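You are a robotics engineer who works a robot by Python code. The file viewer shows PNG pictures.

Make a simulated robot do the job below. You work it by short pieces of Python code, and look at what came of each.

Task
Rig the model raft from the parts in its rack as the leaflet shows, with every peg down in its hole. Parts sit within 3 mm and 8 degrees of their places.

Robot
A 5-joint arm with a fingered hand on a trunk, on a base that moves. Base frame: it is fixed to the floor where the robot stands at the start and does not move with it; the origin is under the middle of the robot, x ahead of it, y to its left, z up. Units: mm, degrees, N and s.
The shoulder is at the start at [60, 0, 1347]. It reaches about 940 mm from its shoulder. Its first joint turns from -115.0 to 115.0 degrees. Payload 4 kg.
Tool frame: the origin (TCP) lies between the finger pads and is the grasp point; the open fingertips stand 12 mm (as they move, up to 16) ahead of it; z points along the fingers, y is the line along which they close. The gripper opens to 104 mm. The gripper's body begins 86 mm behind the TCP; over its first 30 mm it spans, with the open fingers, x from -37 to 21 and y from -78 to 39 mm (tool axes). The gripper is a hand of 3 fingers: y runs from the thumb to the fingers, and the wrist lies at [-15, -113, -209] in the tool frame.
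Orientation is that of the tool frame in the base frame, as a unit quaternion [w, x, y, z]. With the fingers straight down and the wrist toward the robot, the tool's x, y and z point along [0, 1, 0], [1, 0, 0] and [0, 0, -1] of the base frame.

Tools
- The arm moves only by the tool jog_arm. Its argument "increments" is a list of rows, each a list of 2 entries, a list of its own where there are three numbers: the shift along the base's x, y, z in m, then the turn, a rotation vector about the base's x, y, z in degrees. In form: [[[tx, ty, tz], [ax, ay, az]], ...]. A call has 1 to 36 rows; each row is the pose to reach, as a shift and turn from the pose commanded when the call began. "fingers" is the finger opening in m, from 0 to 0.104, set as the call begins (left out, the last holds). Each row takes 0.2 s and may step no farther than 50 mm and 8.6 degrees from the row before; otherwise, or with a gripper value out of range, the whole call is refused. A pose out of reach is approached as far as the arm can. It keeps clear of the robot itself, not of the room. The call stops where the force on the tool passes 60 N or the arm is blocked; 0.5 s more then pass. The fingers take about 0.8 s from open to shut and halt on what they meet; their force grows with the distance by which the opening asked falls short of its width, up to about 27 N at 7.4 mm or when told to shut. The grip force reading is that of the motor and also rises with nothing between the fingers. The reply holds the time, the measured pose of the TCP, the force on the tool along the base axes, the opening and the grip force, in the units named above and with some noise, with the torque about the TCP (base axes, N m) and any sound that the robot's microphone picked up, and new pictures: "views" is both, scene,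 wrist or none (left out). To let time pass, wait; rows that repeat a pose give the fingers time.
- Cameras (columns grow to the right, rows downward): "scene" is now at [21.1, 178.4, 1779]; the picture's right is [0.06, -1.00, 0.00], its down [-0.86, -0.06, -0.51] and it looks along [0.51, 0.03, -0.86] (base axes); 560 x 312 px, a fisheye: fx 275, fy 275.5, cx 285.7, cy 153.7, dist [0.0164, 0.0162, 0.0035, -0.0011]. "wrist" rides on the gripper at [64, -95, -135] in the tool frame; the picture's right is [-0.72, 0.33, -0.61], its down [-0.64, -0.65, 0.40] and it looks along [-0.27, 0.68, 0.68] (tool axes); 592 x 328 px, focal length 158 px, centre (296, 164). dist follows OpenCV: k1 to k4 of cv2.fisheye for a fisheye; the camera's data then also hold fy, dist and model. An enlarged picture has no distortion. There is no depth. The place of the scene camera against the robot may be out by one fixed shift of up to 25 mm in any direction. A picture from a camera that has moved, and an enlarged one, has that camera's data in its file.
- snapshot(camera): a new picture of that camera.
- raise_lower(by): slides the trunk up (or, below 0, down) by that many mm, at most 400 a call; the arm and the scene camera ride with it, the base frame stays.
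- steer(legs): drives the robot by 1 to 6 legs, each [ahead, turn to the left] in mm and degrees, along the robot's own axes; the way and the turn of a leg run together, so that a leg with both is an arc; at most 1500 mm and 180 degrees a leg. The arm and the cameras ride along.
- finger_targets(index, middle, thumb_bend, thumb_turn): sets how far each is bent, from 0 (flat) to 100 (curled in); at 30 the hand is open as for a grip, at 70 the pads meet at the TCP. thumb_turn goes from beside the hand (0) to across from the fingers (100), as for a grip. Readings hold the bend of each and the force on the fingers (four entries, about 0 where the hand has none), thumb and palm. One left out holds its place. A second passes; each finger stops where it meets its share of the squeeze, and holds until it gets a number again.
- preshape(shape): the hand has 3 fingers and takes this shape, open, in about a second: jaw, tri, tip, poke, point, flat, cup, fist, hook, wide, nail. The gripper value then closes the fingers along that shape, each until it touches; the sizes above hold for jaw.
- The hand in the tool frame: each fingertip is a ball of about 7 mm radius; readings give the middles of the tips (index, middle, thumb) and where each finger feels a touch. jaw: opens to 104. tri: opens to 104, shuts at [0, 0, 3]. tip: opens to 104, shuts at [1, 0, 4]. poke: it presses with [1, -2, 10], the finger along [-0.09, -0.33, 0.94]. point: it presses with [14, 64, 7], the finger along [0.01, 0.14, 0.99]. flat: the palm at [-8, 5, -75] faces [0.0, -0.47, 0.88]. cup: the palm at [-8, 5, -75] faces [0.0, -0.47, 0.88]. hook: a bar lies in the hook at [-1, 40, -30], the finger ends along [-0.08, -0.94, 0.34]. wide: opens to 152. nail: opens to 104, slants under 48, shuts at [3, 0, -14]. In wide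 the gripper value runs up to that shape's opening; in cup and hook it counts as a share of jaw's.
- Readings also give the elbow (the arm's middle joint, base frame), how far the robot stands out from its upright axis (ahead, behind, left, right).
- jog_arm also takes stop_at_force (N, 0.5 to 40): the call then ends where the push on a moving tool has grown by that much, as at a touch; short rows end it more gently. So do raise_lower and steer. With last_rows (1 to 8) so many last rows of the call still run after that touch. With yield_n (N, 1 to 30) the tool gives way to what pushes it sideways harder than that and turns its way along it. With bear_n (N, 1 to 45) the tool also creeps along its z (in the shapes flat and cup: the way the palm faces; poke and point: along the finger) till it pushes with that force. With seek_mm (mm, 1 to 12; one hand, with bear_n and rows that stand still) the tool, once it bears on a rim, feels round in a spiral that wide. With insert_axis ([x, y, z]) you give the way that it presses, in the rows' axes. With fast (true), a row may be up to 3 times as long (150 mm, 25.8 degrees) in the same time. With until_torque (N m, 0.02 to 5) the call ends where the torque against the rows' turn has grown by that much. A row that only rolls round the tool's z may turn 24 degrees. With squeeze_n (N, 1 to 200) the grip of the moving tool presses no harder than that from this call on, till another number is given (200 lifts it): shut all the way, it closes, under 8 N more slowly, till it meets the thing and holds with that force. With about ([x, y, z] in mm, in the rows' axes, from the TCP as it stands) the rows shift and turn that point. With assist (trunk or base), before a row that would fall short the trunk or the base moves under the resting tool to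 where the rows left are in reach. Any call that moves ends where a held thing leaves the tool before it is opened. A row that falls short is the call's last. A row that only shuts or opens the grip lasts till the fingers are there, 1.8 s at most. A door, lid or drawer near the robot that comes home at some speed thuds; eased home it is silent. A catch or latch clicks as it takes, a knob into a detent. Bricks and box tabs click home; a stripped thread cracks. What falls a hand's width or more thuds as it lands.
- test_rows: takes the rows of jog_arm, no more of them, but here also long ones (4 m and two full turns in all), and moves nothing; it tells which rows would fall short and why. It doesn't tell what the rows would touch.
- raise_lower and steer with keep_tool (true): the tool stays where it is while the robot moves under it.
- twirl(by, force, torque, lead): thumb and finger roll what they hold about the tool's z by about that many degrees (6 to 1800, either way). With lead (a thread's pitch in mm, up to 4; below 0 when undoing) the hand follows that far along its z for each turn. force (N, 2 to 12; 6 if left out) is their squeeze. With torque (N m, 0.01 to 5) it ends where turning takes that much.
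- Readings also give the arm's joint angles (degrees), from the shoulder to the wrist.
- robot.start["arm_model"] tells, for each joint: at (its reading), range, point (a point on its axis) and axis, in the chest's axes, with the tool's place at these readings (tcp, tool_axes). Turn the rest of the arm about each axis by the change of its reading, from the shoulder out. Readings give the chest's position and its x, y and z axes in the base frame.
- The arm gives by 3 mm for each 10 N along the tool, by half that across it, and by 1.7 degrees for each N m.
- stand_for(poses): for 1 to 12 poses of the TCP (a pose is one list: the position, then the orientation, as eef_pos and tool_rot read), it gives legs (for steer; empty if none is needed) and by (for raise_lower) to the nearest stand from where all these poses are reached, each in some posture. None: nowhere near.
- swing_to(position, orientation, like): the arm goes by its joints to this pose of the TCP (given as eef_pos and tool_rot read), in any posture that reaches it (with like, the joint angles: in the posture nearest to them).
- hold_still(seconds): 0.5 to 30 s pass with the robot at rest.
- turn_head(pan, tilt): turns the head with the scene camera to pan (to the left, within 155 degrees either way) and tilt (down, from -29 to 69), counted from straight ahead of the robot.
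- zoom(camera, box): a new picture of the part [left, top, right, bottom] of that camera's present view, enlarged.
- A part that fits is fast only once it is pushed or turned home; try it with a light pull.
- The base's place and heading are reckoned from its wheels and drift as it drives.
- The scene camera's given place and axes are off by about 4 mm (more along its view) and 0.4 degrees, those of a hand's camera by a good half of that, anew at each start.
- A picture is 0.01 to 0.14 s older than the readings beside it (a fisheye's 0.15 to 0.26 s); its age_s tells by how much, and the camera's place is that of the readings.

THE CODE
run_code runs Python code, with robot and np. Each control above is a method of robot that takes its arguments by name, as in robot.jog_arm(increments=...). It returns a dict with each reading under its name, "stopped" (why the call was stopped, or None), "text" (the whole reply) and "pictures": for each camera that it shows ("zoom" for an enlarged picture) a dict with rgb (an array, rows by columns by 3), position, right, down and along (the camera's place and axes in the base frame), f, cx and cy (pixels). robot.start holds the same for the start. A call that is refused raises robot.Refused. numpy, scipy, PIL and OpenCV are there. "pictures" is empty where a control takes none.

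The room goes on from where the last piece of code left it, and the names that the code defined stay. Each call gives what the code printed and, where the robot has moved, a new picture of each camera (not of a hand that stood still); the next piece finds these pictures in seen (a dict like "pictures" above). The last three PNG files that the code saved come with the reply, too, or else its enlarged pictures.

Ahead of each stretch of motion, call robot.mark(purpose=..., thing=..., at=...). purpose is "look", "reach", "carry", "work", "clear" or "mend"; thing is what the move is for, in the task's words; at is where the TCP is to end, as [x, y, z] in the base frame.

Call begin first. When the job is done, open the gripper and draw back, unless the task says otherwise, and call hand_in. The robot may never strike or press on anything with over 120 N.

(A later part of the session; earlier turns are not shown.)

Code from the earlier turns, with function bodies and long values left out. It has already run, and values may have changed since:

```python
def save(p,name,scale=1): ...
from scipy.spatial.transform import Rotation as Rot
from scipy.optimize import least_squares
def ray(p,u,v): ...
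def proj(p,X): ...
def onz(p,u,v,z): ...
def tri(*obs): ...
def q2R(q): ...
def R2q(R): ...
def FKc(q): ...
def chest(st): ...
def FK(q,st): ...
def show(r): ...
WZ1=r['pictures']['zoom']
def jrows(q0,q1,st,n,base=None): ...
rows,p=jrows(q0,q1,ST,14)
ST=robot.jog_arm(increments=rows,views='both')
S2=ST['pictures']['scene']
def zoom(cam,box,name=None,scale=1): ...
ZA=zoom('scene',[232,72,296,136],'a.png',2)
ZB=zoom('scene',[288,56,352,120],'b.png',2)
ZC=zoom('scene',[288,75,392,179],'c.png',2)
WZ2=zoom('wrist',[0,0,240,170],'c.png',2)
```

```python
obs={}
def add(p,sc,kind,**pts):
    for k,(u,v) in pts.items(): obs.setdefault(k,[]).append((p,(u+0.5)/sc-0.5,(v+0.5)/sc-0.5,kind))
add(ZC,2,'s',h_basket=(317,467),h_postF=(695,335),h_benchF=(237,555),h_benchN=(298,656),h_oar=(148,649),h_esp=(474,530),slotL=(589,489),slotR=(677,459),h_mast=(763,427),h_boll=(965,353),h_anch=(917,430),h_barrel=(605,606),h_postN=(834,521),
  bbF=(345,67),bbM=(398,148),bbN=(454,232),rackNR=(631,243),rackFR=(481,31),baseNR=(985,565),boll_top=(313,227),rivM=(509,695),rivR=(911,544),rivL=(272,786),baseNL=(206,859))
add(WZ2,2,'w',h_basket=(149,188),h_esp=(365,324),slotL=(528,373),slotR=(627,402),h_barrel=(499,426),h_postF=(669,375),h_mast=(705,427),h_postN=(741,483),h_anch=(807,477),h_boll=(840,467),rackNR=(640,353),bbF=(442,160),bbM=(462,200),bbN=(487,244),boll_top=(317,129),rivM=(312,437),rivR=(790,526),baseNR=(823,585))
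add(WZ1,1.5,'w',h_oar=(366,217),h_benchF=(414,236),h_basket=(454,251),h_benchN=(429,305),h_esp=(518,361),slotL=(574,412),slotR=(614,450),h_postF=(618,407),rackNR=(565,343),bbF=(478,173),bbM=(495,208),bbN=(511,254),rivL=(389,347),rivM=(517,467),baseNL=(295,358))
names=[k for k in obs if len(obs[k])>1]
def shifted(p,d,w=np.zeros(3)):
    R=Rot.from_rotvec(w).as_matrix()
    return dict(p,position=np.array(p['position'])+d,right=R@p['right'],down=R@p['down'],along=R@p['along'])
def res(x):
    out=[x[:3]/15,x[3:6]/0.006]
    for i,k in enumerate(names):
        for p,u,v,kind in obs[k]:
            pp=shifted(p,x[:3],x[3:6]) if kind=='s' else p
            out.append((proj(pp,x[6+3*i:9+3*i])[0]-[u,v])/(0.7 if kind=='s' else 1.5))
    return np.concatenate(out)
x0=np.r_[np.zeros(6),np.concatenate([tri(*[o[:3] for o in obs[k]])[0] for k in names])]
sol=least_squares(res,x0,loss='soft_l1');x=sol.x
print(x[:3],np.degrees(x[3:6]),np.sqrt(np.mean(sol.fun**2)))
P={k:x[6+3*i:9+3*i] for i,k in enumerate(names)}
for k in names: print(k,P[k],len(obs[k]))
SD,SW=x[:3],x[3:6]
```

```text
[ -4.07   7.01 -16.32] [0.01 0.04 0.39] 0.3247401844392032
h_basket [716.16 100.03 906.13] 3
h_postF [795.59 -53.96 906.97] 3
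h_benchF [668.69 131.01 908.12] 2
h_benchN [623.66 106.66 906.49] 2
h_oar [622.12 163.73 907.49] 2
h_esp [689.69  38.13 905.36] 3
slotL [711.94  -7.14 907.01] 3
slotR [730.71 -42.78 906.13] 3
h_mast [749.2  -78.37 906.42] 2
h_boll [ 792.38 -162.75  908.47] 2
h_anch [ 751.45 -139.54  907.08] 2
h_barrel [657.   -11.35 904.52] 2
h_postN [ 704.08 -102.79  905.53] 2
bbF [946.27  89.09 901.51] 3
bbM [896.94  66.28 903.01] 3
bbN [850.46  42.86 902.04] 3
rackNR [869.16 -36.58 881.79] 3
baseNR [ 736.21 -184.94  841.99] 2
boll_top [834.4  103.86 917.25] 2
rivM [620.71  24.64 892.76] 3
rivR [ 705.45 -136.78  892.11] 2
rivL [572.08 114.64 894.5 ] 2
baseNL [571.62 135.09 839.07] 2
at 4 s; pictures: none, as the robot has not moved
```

```python
def cs(p): return shifted(p,SD,SW)
AZ=np.radians(27.5)
eu=np.array([np.sin(AZ),-np.cos(AZ),0]);ev=np.array([np.cos(AZ),np.sin(AZ),0]);O=np.array([*P['h_oar'][:2],0])
def uv(X): X=np.array(X)-O; return np.array([X@eu,X@ev,X[2]])
def xy(u,v,z): return O+u*eu+v*ev+np.array([0,0,z])
for k in names: print(k,uv(P[k]))
print()
for k,(p,u,v,z) in dict(rackNL=(ZA,302,917,882),rackFL=(ZA,148,538,882),rackNR=(ZB,1003,678,882),rackFR=(ZB,775,352,882),rackfoot=(ZA,332,1052,820),esp=(ZA,462,545,882),anchor=(ZA,555,742,882),basket=(ZA,763,680,882),cbNL=(ZA,937,637,882),cbNR=(ZA,1092,590,882),oar=(ZA,902,415,882),barrel=(ZB,328,795,882),boll=(ZB,508,742,882),post1=(ZB,283,594,882),post2=(ZB,426,553,882),mast=(ZB,877,627,882),benchleg=(ZA,338,765,882),boxR=(ZB,368,400,820),boxL=(ZA,0,500,820)).items():
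    X=onz(cs(p),u/2,v/2,z);print(k,X,uv(X))
print()
for k,(u,v,z) in dict(tabNL=(625,462,820),tabN=(1130,283,820),tabFL=(530,160,820),legNL=(668,587,0),shelf1=(315,555,0),shelf2=(312,165,0),ac1=(340,672,0),ac2=(322,553,0),otto=(1228,460,0),otto2=(1160,345,100),door=(500,105,0)).items():
    X=onz(cs(S2),u/2.5,v/2.5,z);print(k,X,uv(X))
print('robot',uv([0,0,0]),'shoulder',uv([60,0,0]))
for z in (300,400,500,600):print(z,[onz(cs(S2),u/2.5,v/2.5,z) for u,v in [(830,587),(700,615),(1000,597)]])
```

```text
h_basket [ 99.93  54.01 906.13]
h_postF [273.2   53.35 906.97]
h_benchF [ 50.54  26.2  908.12]
h_benchN [ 51.34 -24.99 906.49]
h_oar [  0.     0.   907.49]
h_esp [142.62   1.94 905.36]
slotL [193.04   0.78 907.01]
slotR [233.33   0.96 906.13]
h_mast [273.43   0.93 906.42]
h_boll [368.22   0.27 908.47]
h_anch [328.73 -25.31 907.08]
h_barrel [171.41 -49.9  904.52]
h_postN [274.26 -50.37 905.53]
bbF [215.89 253.06 901.51]
bbM [213.34 198.78 903.01]
bbN [212.66 146.73 902.04]
rackNR [291.75 126.63 881.79]
baseNR [361.96 -59.8  841.99]
boll_top [151.13 160.66 917.25]
rivM [122.73 -65.47 892.76]
rivR [305.04 -64.84 892.11]
rivL [ 20.44 -67.05 894.5 ]
baseNL [  2.09 -58.02 839.07]

rackNL [660.85 389.45 882.  ] [-182.33  138.58  882.  ]
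rackFL [787.35 451.09 882.  ] [-178.59  279.25  882.  ]
rackNR [868.69 -36.45 882.  ] [291.42 126.28 882.  ]
rackFR [995.86  25.   882.  ] [295.63 267.46 882.  ]
rackfoot [661.14 388.93 820.  ] [-181.73  138.6   820.  ]
esp [791.03 363.81 882.  ] [-99.47 242.21 882.  ]
anchor [723.6  330.11 882.  ] [-100.72  166.85  882.  ]
basket [748.96 276.26 882.  ] [-41.24 164.47 882.  ]
cbNL [767.43 230.18 882.  ] [  8.16 159.57 882.  ]
cbNR [787.21 188.74 882.  ] [ 54.05 157.99 882.  ]
oar [848.06 245.57 882.  ] [ 31.74 238.2  882.  ]
barrel [811.32 152.91 882.  ] [ 96.97 162.83 882.  ]
boll [834.52 103.2  882.  ] [151.77 160.45 882.  ]
post1 [886.58 168.25 882.  ] [118.1  236.66 882.  ]
post2 [905.69 127.6  882.  ] [163.   234.85 882.  ]
mast [885.83  -1.53 882.  ] [268.36 157.6  882.  ]
benchleg [711.65 387.18 882.  ] [-156.86  182.59  882.  ]
boxR [1033.76  143.27  820.  ] [208.23 355.68 820.  ]
boxL [853.24 516.41 820.  ] [-206.1   367.86  820.  ]

tabNL [434.9 350.5 820. ] [-252.11  -79.83  820.  ]
tabN [ 878.95 -596.97  820.  ] [ 793.34 -123.44  820.  ]
tabFL [1108.75  658.2   820.  ] [-213.89  659.97  820.  ]
legNL [449.46 337.23   0.  ] [-233.61  -73.04    0.  ]
shelf1 [ 408.27 1383.91    0.  ] [-1181.05   373.73     0.  ]
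shelf2 [2080.35 2135.97    0.  ] [-1076.05  2204.15     0.  ]
ac1 [  92.12 1209.17    0.  ] [-1172.04    12.61     0.  ]
ac2 [ 418.05 1361.39    0.  ] [-1156.56   372.01     0.  ]
otto [  898.14 -1489.52     0.  ] [1593.9  -518.55    0.  ]
otto2 [ 1273.58 -1239.21   100.  ] [1545.24  -69.96  100.  ]
door [2440.71 1311.72    0.  ] [-178.54 2143.19    0.  ]
robot [-142.03 -627.43    0.  ] shoulder [-114.32 -574.21    0.  ]
300 [array([397.65, -39.81, 300.  ]), array([319.34, 237.5 , 300.  ]), array([ 380.98, -434.38,  300.  ])]
400 [array([371.65, -24.42, 400.  ]), array([298.68, 233.93, 400.  ]), array([ 356.11, -392.02,  400.  ])]
500 [array([345.64,  -9.03, 500.  ]), array([278.03, 230.36, 500.  ]), array([ 331.24, -349.65,  500.  ])]
600 [array([319.63,   6.37, 600.  ]), array([257.38, 226.8 , 600.  ]), array([ 306.37, -307.28,  600.  ])]
at 4 s; pictures: none, as the robot has not moved
```

```python
def IK(p,R,st,q0,wrot=3.0):
    def f(x):
        q=[x[0],x[1],0,x[2],0,x[3],x[4]];pp,RR=FK(q,st)
        return np.r_[pp-p,wrot*Rot.from_matrix(RR@R.T).as_rotvec(degrees=True)]
    lo=[-112,-18,2,-115,-172];hi=[112,155,147,115,172]
    x0=np.clip([q0[0],q0[1],q0[3],q0[5],q0[6]],np.array(lo)+.01,np.array(hi)-.01)
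    s=least_squares(f,x0,bounds=(lo,hi));x=s.x
    return np.array([x[0],x[1],0,x[2],0,x[3],x[4]]),np.linalg.norm(s.fun[:3]),np.linalg.norm(s.fun[3:])/wrot
def Rz(a): return Rot.from_euler('z',a,degrees=True).as_matrix()
RD=np.array([[0,1,0],[1,0,0],[0,0,-1.]])
def Rtool(yaz,psi=0,beta=0):
    # yaz: azimuth of tool y; psi: fingers tilt to the left of y; beta: fingers tilt back toward wrist
    return Rz(yaz)@Rot.from_euler('y',beta,degrees=True).as_matrix()@Rot.from_euler('x',psi,degrees=True).as_matrix()@RD
print(Rtool(0,30))
q0=ST['joint angles']
for q1 in (-110,-90,-70,90,110):
    q=np.array([q1,70,0,100,0,-30,0.]);
    rows,p=jrows(q0,q,ST,12);print(q1,p,robot.test_rows(increments=rows)['text'][:300])
ZD=zoom('scene',[248,82,270,118],'a.png',2)
ZE=zoom('scene',[272,76,300,110],'b.png',2)
ZF=zoom('scene',[312,14,356,96],'c.png',2)
```

```text
[[ 0.    1.    0.  ]
 [ 0.87  0.    0.5 ]
 [ 0.5   0.   -0.87]]
-110 [-143.14  516.41  883.04] every row is in reach
fingertips at the last pose, as now bent (base frame): [[-171.0, 568.0, 881.0], [-155.0, 575.0, 880.0], [-125.0, 460.0, 876.0]]
-90 [ 45.56 555.01 883.03] every row is in reach
fingertips at the last pose, as now bent (base frame): [[37.0, 612.0, 881.0], [54.0, 613.0, 880.0], [44.0, 495.0, 876.0]]
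-70 [236.08 526.73 883.01] every row is in reach
fingertips at the last pose, as now bent (base frame): [[248.0, 583.0, 881.0], [265.0, 578.0, 880.0], [214.0, 471.0, 876.0]]
90 [  75.74 -553.75  882.91] every row is in reach
fingertips at the last pose, as now bent (base frame): [[80.0, -613.0, 881.0], [63.0, -614.0, 880.0], [74.0, -496.0, 876.0]]
110 [-114.78 -525.48  882.94] every row is in reach
fingertips at the last pose, as now bent (base frame): [[-130.0, -583.0, 881.0], [-147.0, -578.0, 880.0], [-97.0, -471.0, 876.0]]
at 4 s; pictures: scene, wrist, a.png, b.png, c.png
```

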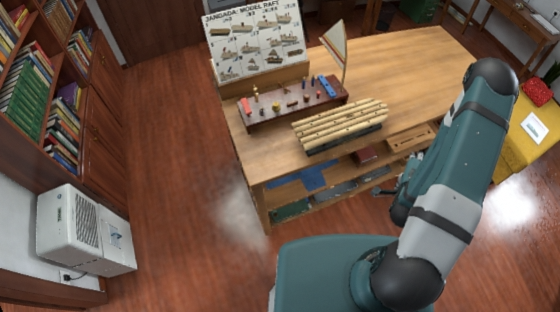

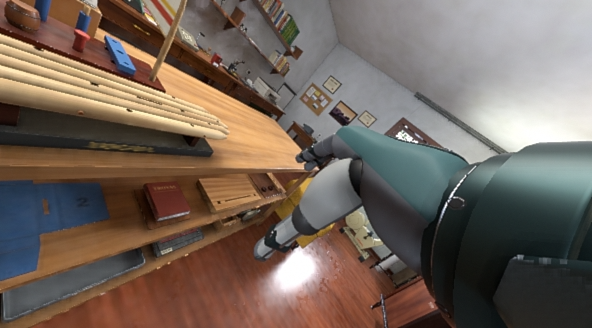

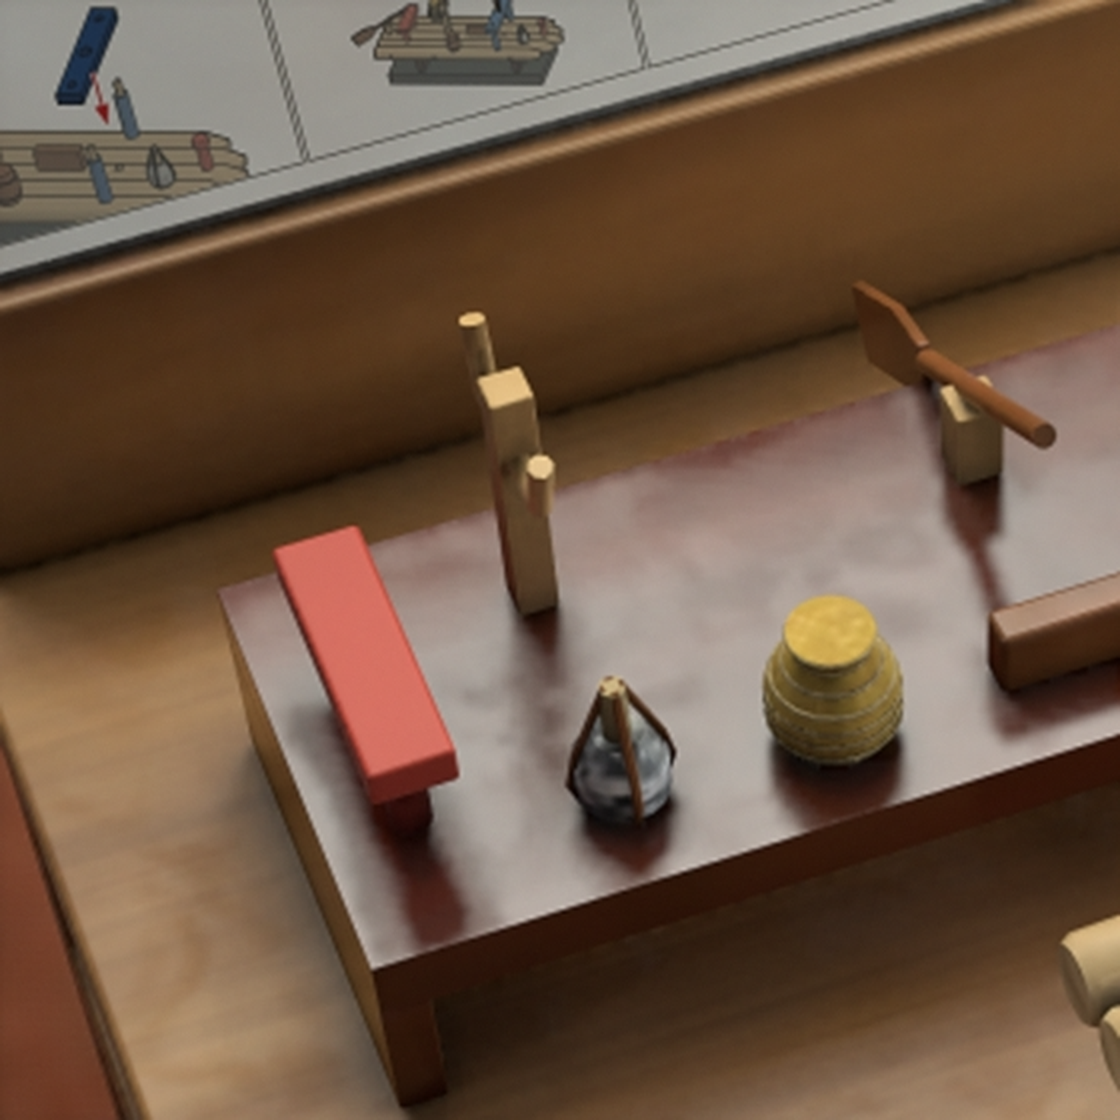

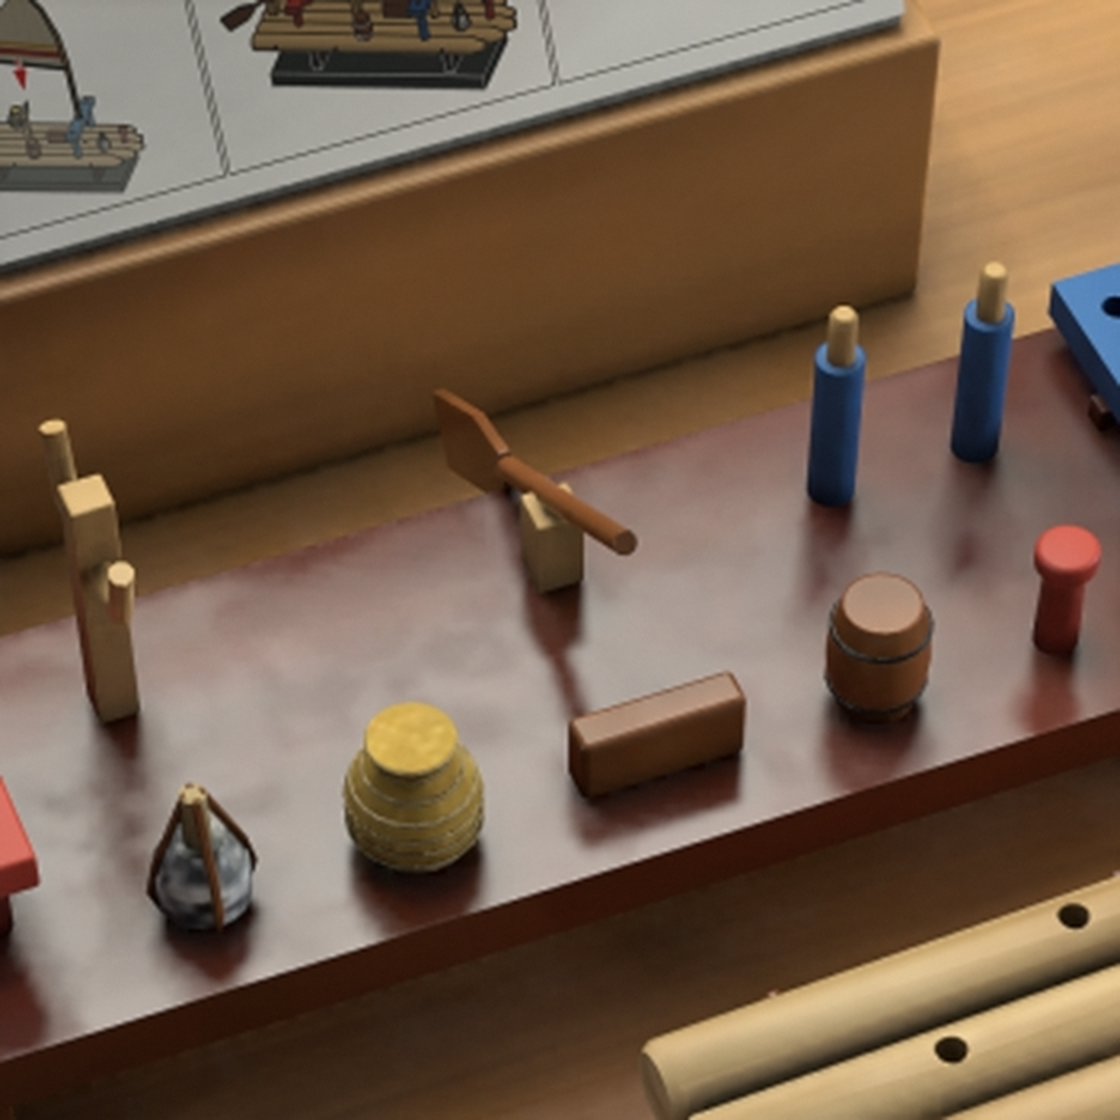

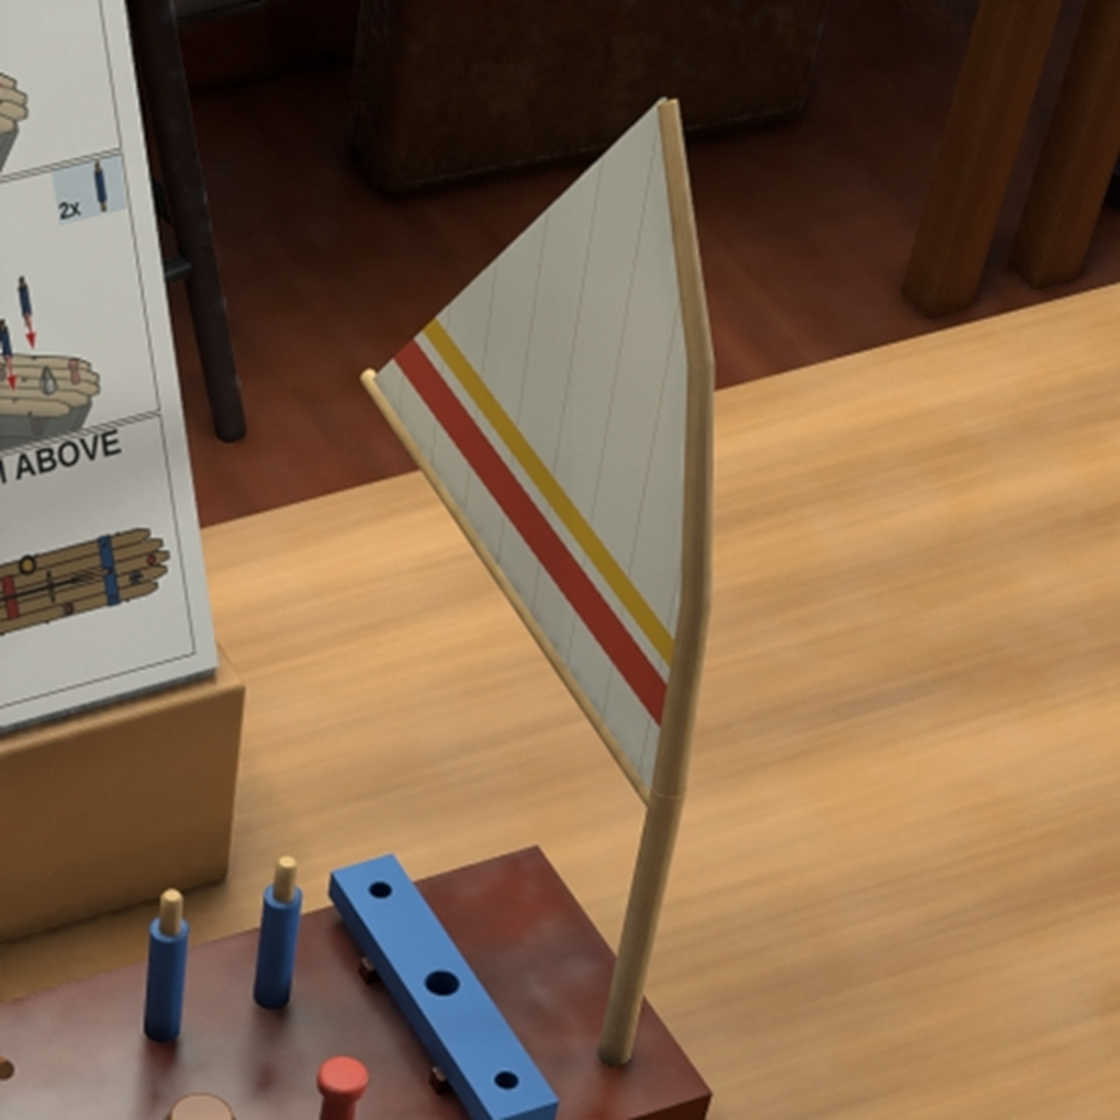

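```python
robot.mark(purpose='look',thing='floor beside the table',at=[float(x) for x in ST['eef_pos']])
ST=robot.turn_head(pan=95,tilt=69);S3=ST['pictures']['scene'];save(S3,'a.png',2.5)
print({k:v for k,v in S3.items() if k!='rgb'})
```

```text
{'position': array([ -65.7,  238.1, 1766.5]), 'right': array([1.  , 0.09, 0.  ]), 'down': array([ 0.08, -0.93, -0.36]), 'along': array([-0.03,  0.36, -0.93]), 'f': 275.0, 'cx': 285.7, 'cy': 153.7, 'fy': 275.5, 'dist': array([ 0.02,  0.02,  0.  , -0.  ]), 'model': 'fisheye', 'age_s': 0.194}
at 6 s; pictures: scene, wrist, a.png
```

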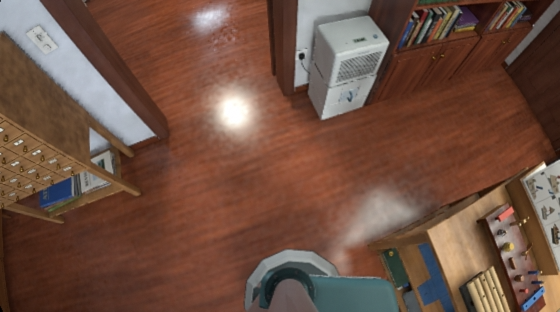

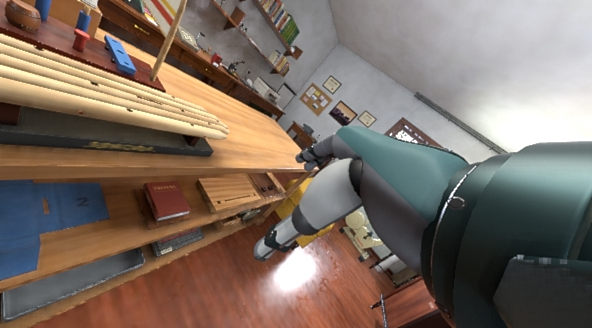

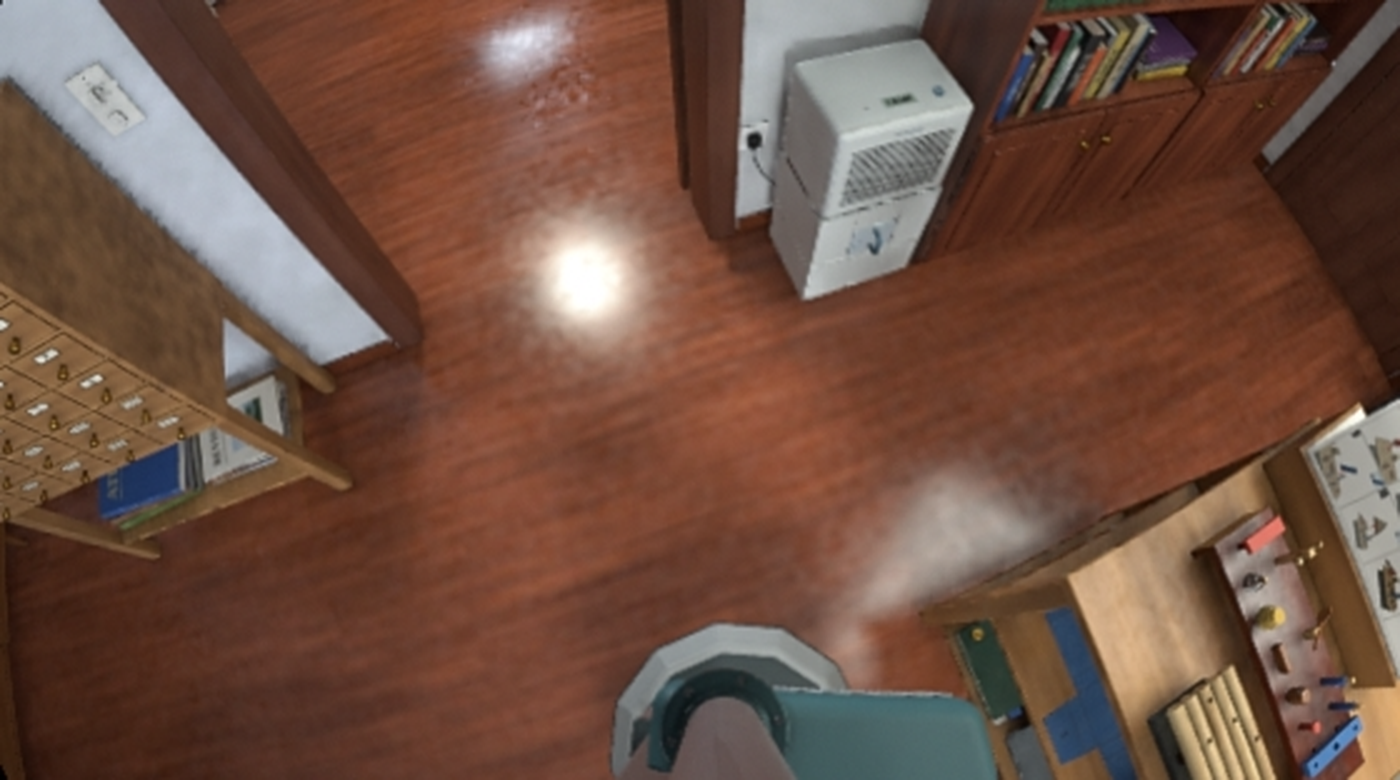

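```python
def cs3(p): return shifted(p,SD)
print('deck corner',tri((cs(S2),712/2.5,606/2.5),(cs3(S3),975/2.5,706/2.5)))
for z in (500,600,700,800):
    print(z,'S2 left edge',onz(cs(S2),690/2.5,700/2.5,z),'front',onz(cs(S2),830/2.5,587/2.5,z),' S3 left edge',onz(cs3(S3),870/2.5,692/2.5,z),'front',onz(cs3(S3),992/2.5,770/2.5,z))
for z in (100,200,300):
    print(z,[onz(cs3(S3),u/2.5,v/2.5,z) for u,v in [(730,624),(660,645),(615,720),(785,630),(842,680)]])
for k,(u,v,z) in dict(ac=(805,299,0),ac2=(908,265,0),shelf=(1255,168,0),jamb=(715,240,0),jamb2=(420,345,0),cab=(348,488,0),cab2=(157,558,0),leg=(922,612,0),tabNL=(1068,577,820),tabL=(1262,457,820)).items():
    X=onz(cs3(S3),u/2.5,v/2.5,z);print(k,X,uv(X))
ZG=zoom('scene',[470,195,560,312],'a.png',2)
```

```text
deck corner (array([ 143.24,  198.46, 1200.04]), array([2.7, 2.7]))
500 S2 left edge [119.3  235.83 500.  ] front [345.64  -9.03 500.  ]  S3 left edge [215.69 169.05 500.  ] front [459.63  22.12 500.  ]
600 S2 left edge [111.22 231.83 600.  ] front [319.63   6.37 600.  ]  S3 left edge [192.85 175.14 600.  ] front [417.28  39.96 600.  ]
700 S2 left edge [103.13 227.83 700.  ] front [293.62  21.76 700.  ]  S3 left edge [170.02 181.22 700.  ] front [374.94  57.8  700.  ]
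800 S2 left edge [ 95.05 223.83 800.  ] front [267.61  37.15 800.  ]  S3 left edge [147.19 187.31 800.  ] front [332.59  75.63 800.  ]
100 [array([-36.42, 287.99, 100.  ]), array([-195.35,  222.81,  100.  ]), array([-282.71,   32.32,  100.  ]), array([ 93.9 , 283.31, 100.  ]), array([237.61, 171.27, 100.  ])]
200 [array([-38.44, 285.39, 200.  ]), array([-187.74,  224.16,  200.  ]), array([-269.81,   45.22,  200.  ]), array([ 83.98, 280.99, 200.  ]), array([218.98, 175.75, 200.  ])]
300 [array([-40.47, 282.79, 300.  ]), array([-180.13,  225.51,  300.  ]), array([-256.9 ,   58.11,  300.  ]), array([ 74.06, 278.68, 300.  ]), array([200.36, 180.22, 300.  ])]
ac [ 109.66 1211.38    0.  ] [-1165.9     29.19     0.  ]
ac2 [ 423.76 1363.15    0.  ] [-1155.49   377.89     0.  ]
shelf [2043.93 2090.39    0.  ] [-1052.44  2150.79     0.  ]
jamb [-168.11 1389.45    0.  ] [-1452.11  -134.97     0.  ]
jamb2 [-1012.15   972.2     -0.  ] [-1471.74 -1076.3     -0.  ]
cab [-1138.44   518.59     0.  ] [-1127.7  -1397.78     0.  ]
cab2 [-1819.28   189.76     0.  ] [-1150.39 -2153.53     0.  ]
leg [456.11 347.64   0.  ] [-239.78  -62.33    0.  ]
tabNL [436.24 352.52 820.  ] [-253.28  -77.71  820.  ]
tabL [856.54 554.67 820.  ] [-238.52  388.45  820.  ]
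at 6 s; pictures: a.png
```

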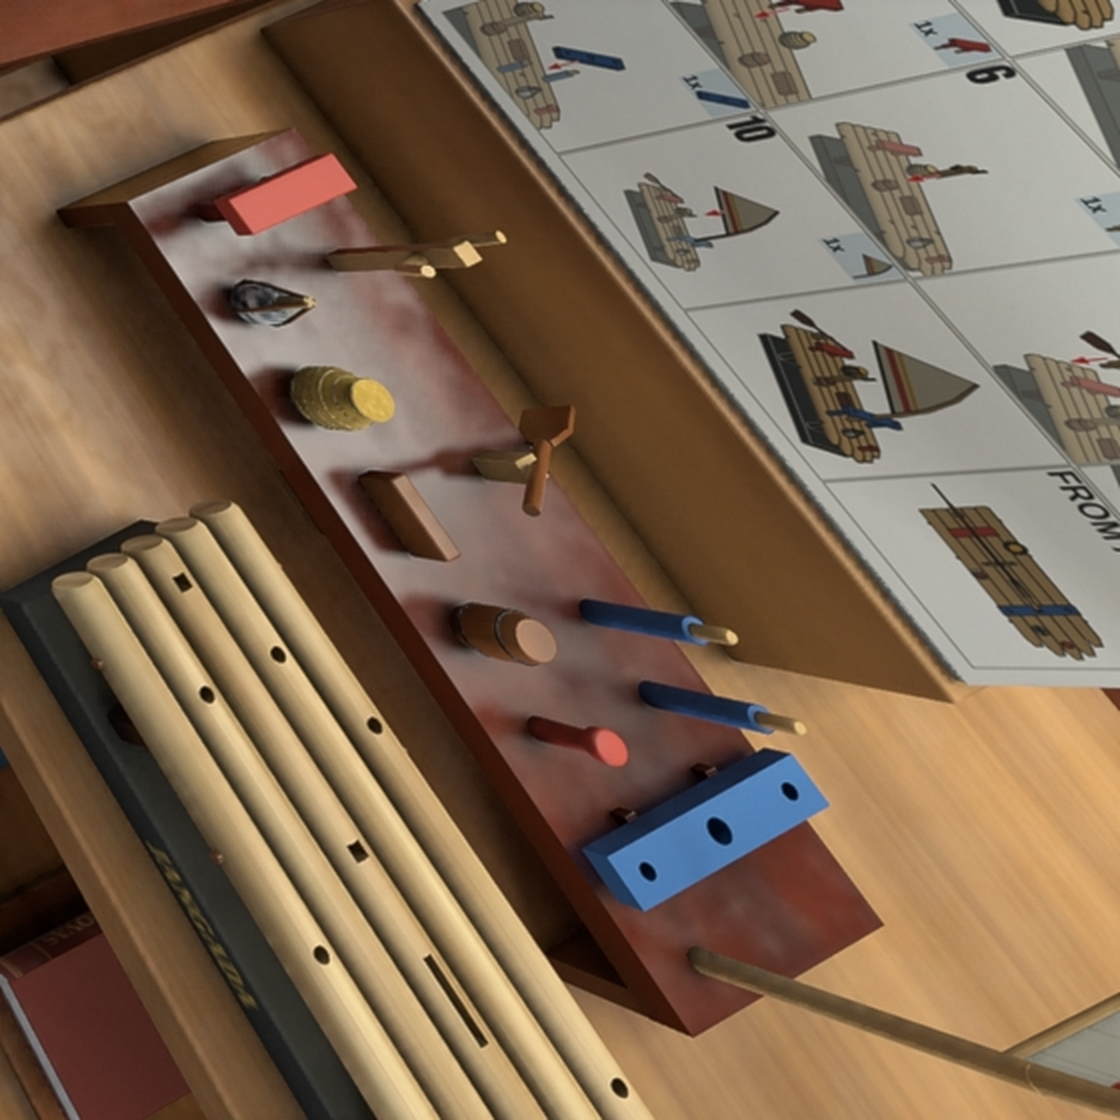

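```python
robot.mark(purpose='reach',thing='centreboard (stand beside the table)',at=[173.,305.,844.])
ST=robot.steer(legs=[[192,0],[0,115.4]]);show(ST);print(ST['robot x, y, heading'])
ST=robot.raise_lower(by=-180);show(ST)
ST=robot.turn_head(pan=-92,tilt=52);print(ST['text']);S4=ST['pictures']['scene'];save(S4,'a.png',2.5)
```

```text
t 12.6 stopped None pos [168.2, 448.0, 1023.4] F [0.0, 0.0, -0.3] T [-0.03, 0.0, -0.04] open 103.7 grip 0.0 q [28.2, 59.1, 0.0, 145.9, 0.0, -90.7, 2.6]
[191.1, -2.0, 115.3]
t 15.3 stopped None pos [169.0, 448.7, 844.2] F [-0.6, 0.3, 0.5] T [-0.01, -0.02, 0.01] open 103.7 grip 0.0 q [28.1, 59.3, 0.0, 145.8, 0.0, -90.8, 2.7]
time: 18.5
eef_pos: [168.9, 448.5, 844.2]
tool_rot: [-0.012, 0.04, 0.968, 0.247]
contact_force: [-0.4, -0.1, 0.6]
ft_torque: [-0.01, 0.02, 0.03]
opening: 103.7
grasp_force: 0.2
shape: jaw
bend: [30.0, 30.0, 30.0, 97.0]
finger forces: [0.0, 0.0, 0.0, 0.0, 0.0, 0.0]
fingertips: [[5.9, 57.8, 3.3], [-11.1, 58.7, 4.0], [0.1, -58.9, 2.0]]
joint angles: [28.1, 59.3, 0.0, 145.8, 0.0, -90.8, 2.7]
elbow: [180.5, 363.1, 1311.4]
trunk travel left (down, up): [-680.0, 310.0]
robot x, y, heading: [191.1, -2.0, 115.2]
stands out: [476.0, 286.0, 326.0, 326.0]
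chest position: [190.1, -1.4, 1168.6]
chest axes: [[-0.4233, 0.906, 0.0], [-0.906, -0.4233, 0.0], [0.0, 0.0, 1.0]]
head pan, tilt: [-91.9, 52.0]
at 19 s; pictures: scene, wrist, a.png
```

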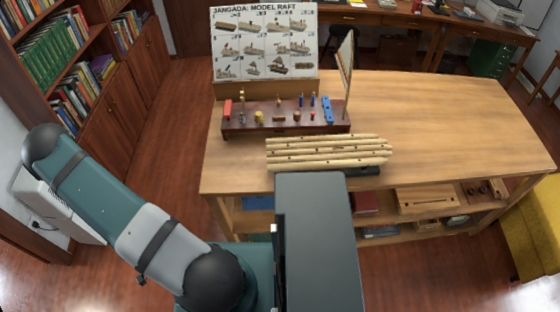

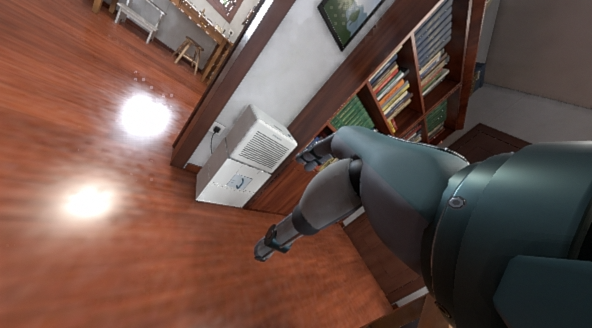

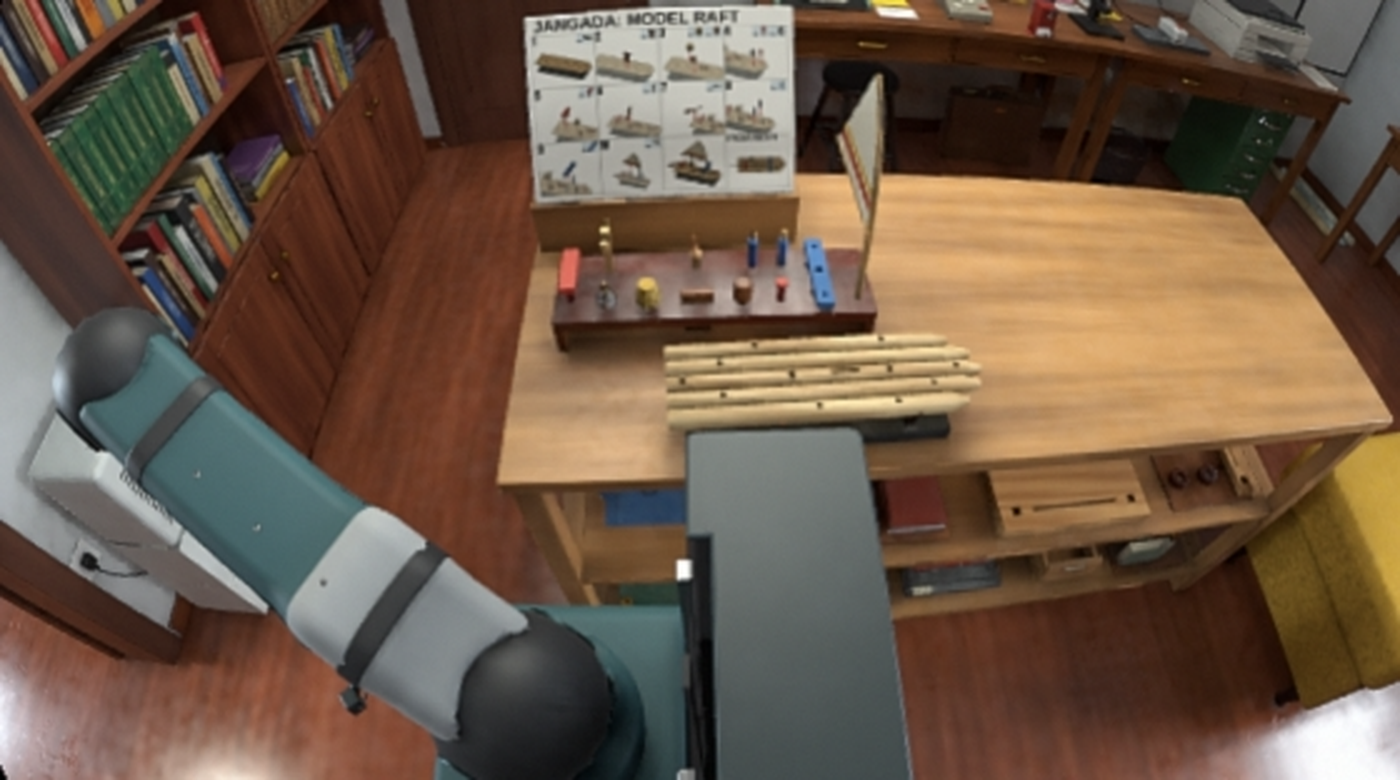

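```python
ZH=zoom('scene',[216,72,290,146],'a.png',2)
ZI=zoom('scene',[284,76,358,150],'b.png',2)
ZJ=zoom('scene',[262,90,396,200],'c.png',2)
ST4=ST
```

```text
at 19 s; pictures: a.png, b.png, c.png
```

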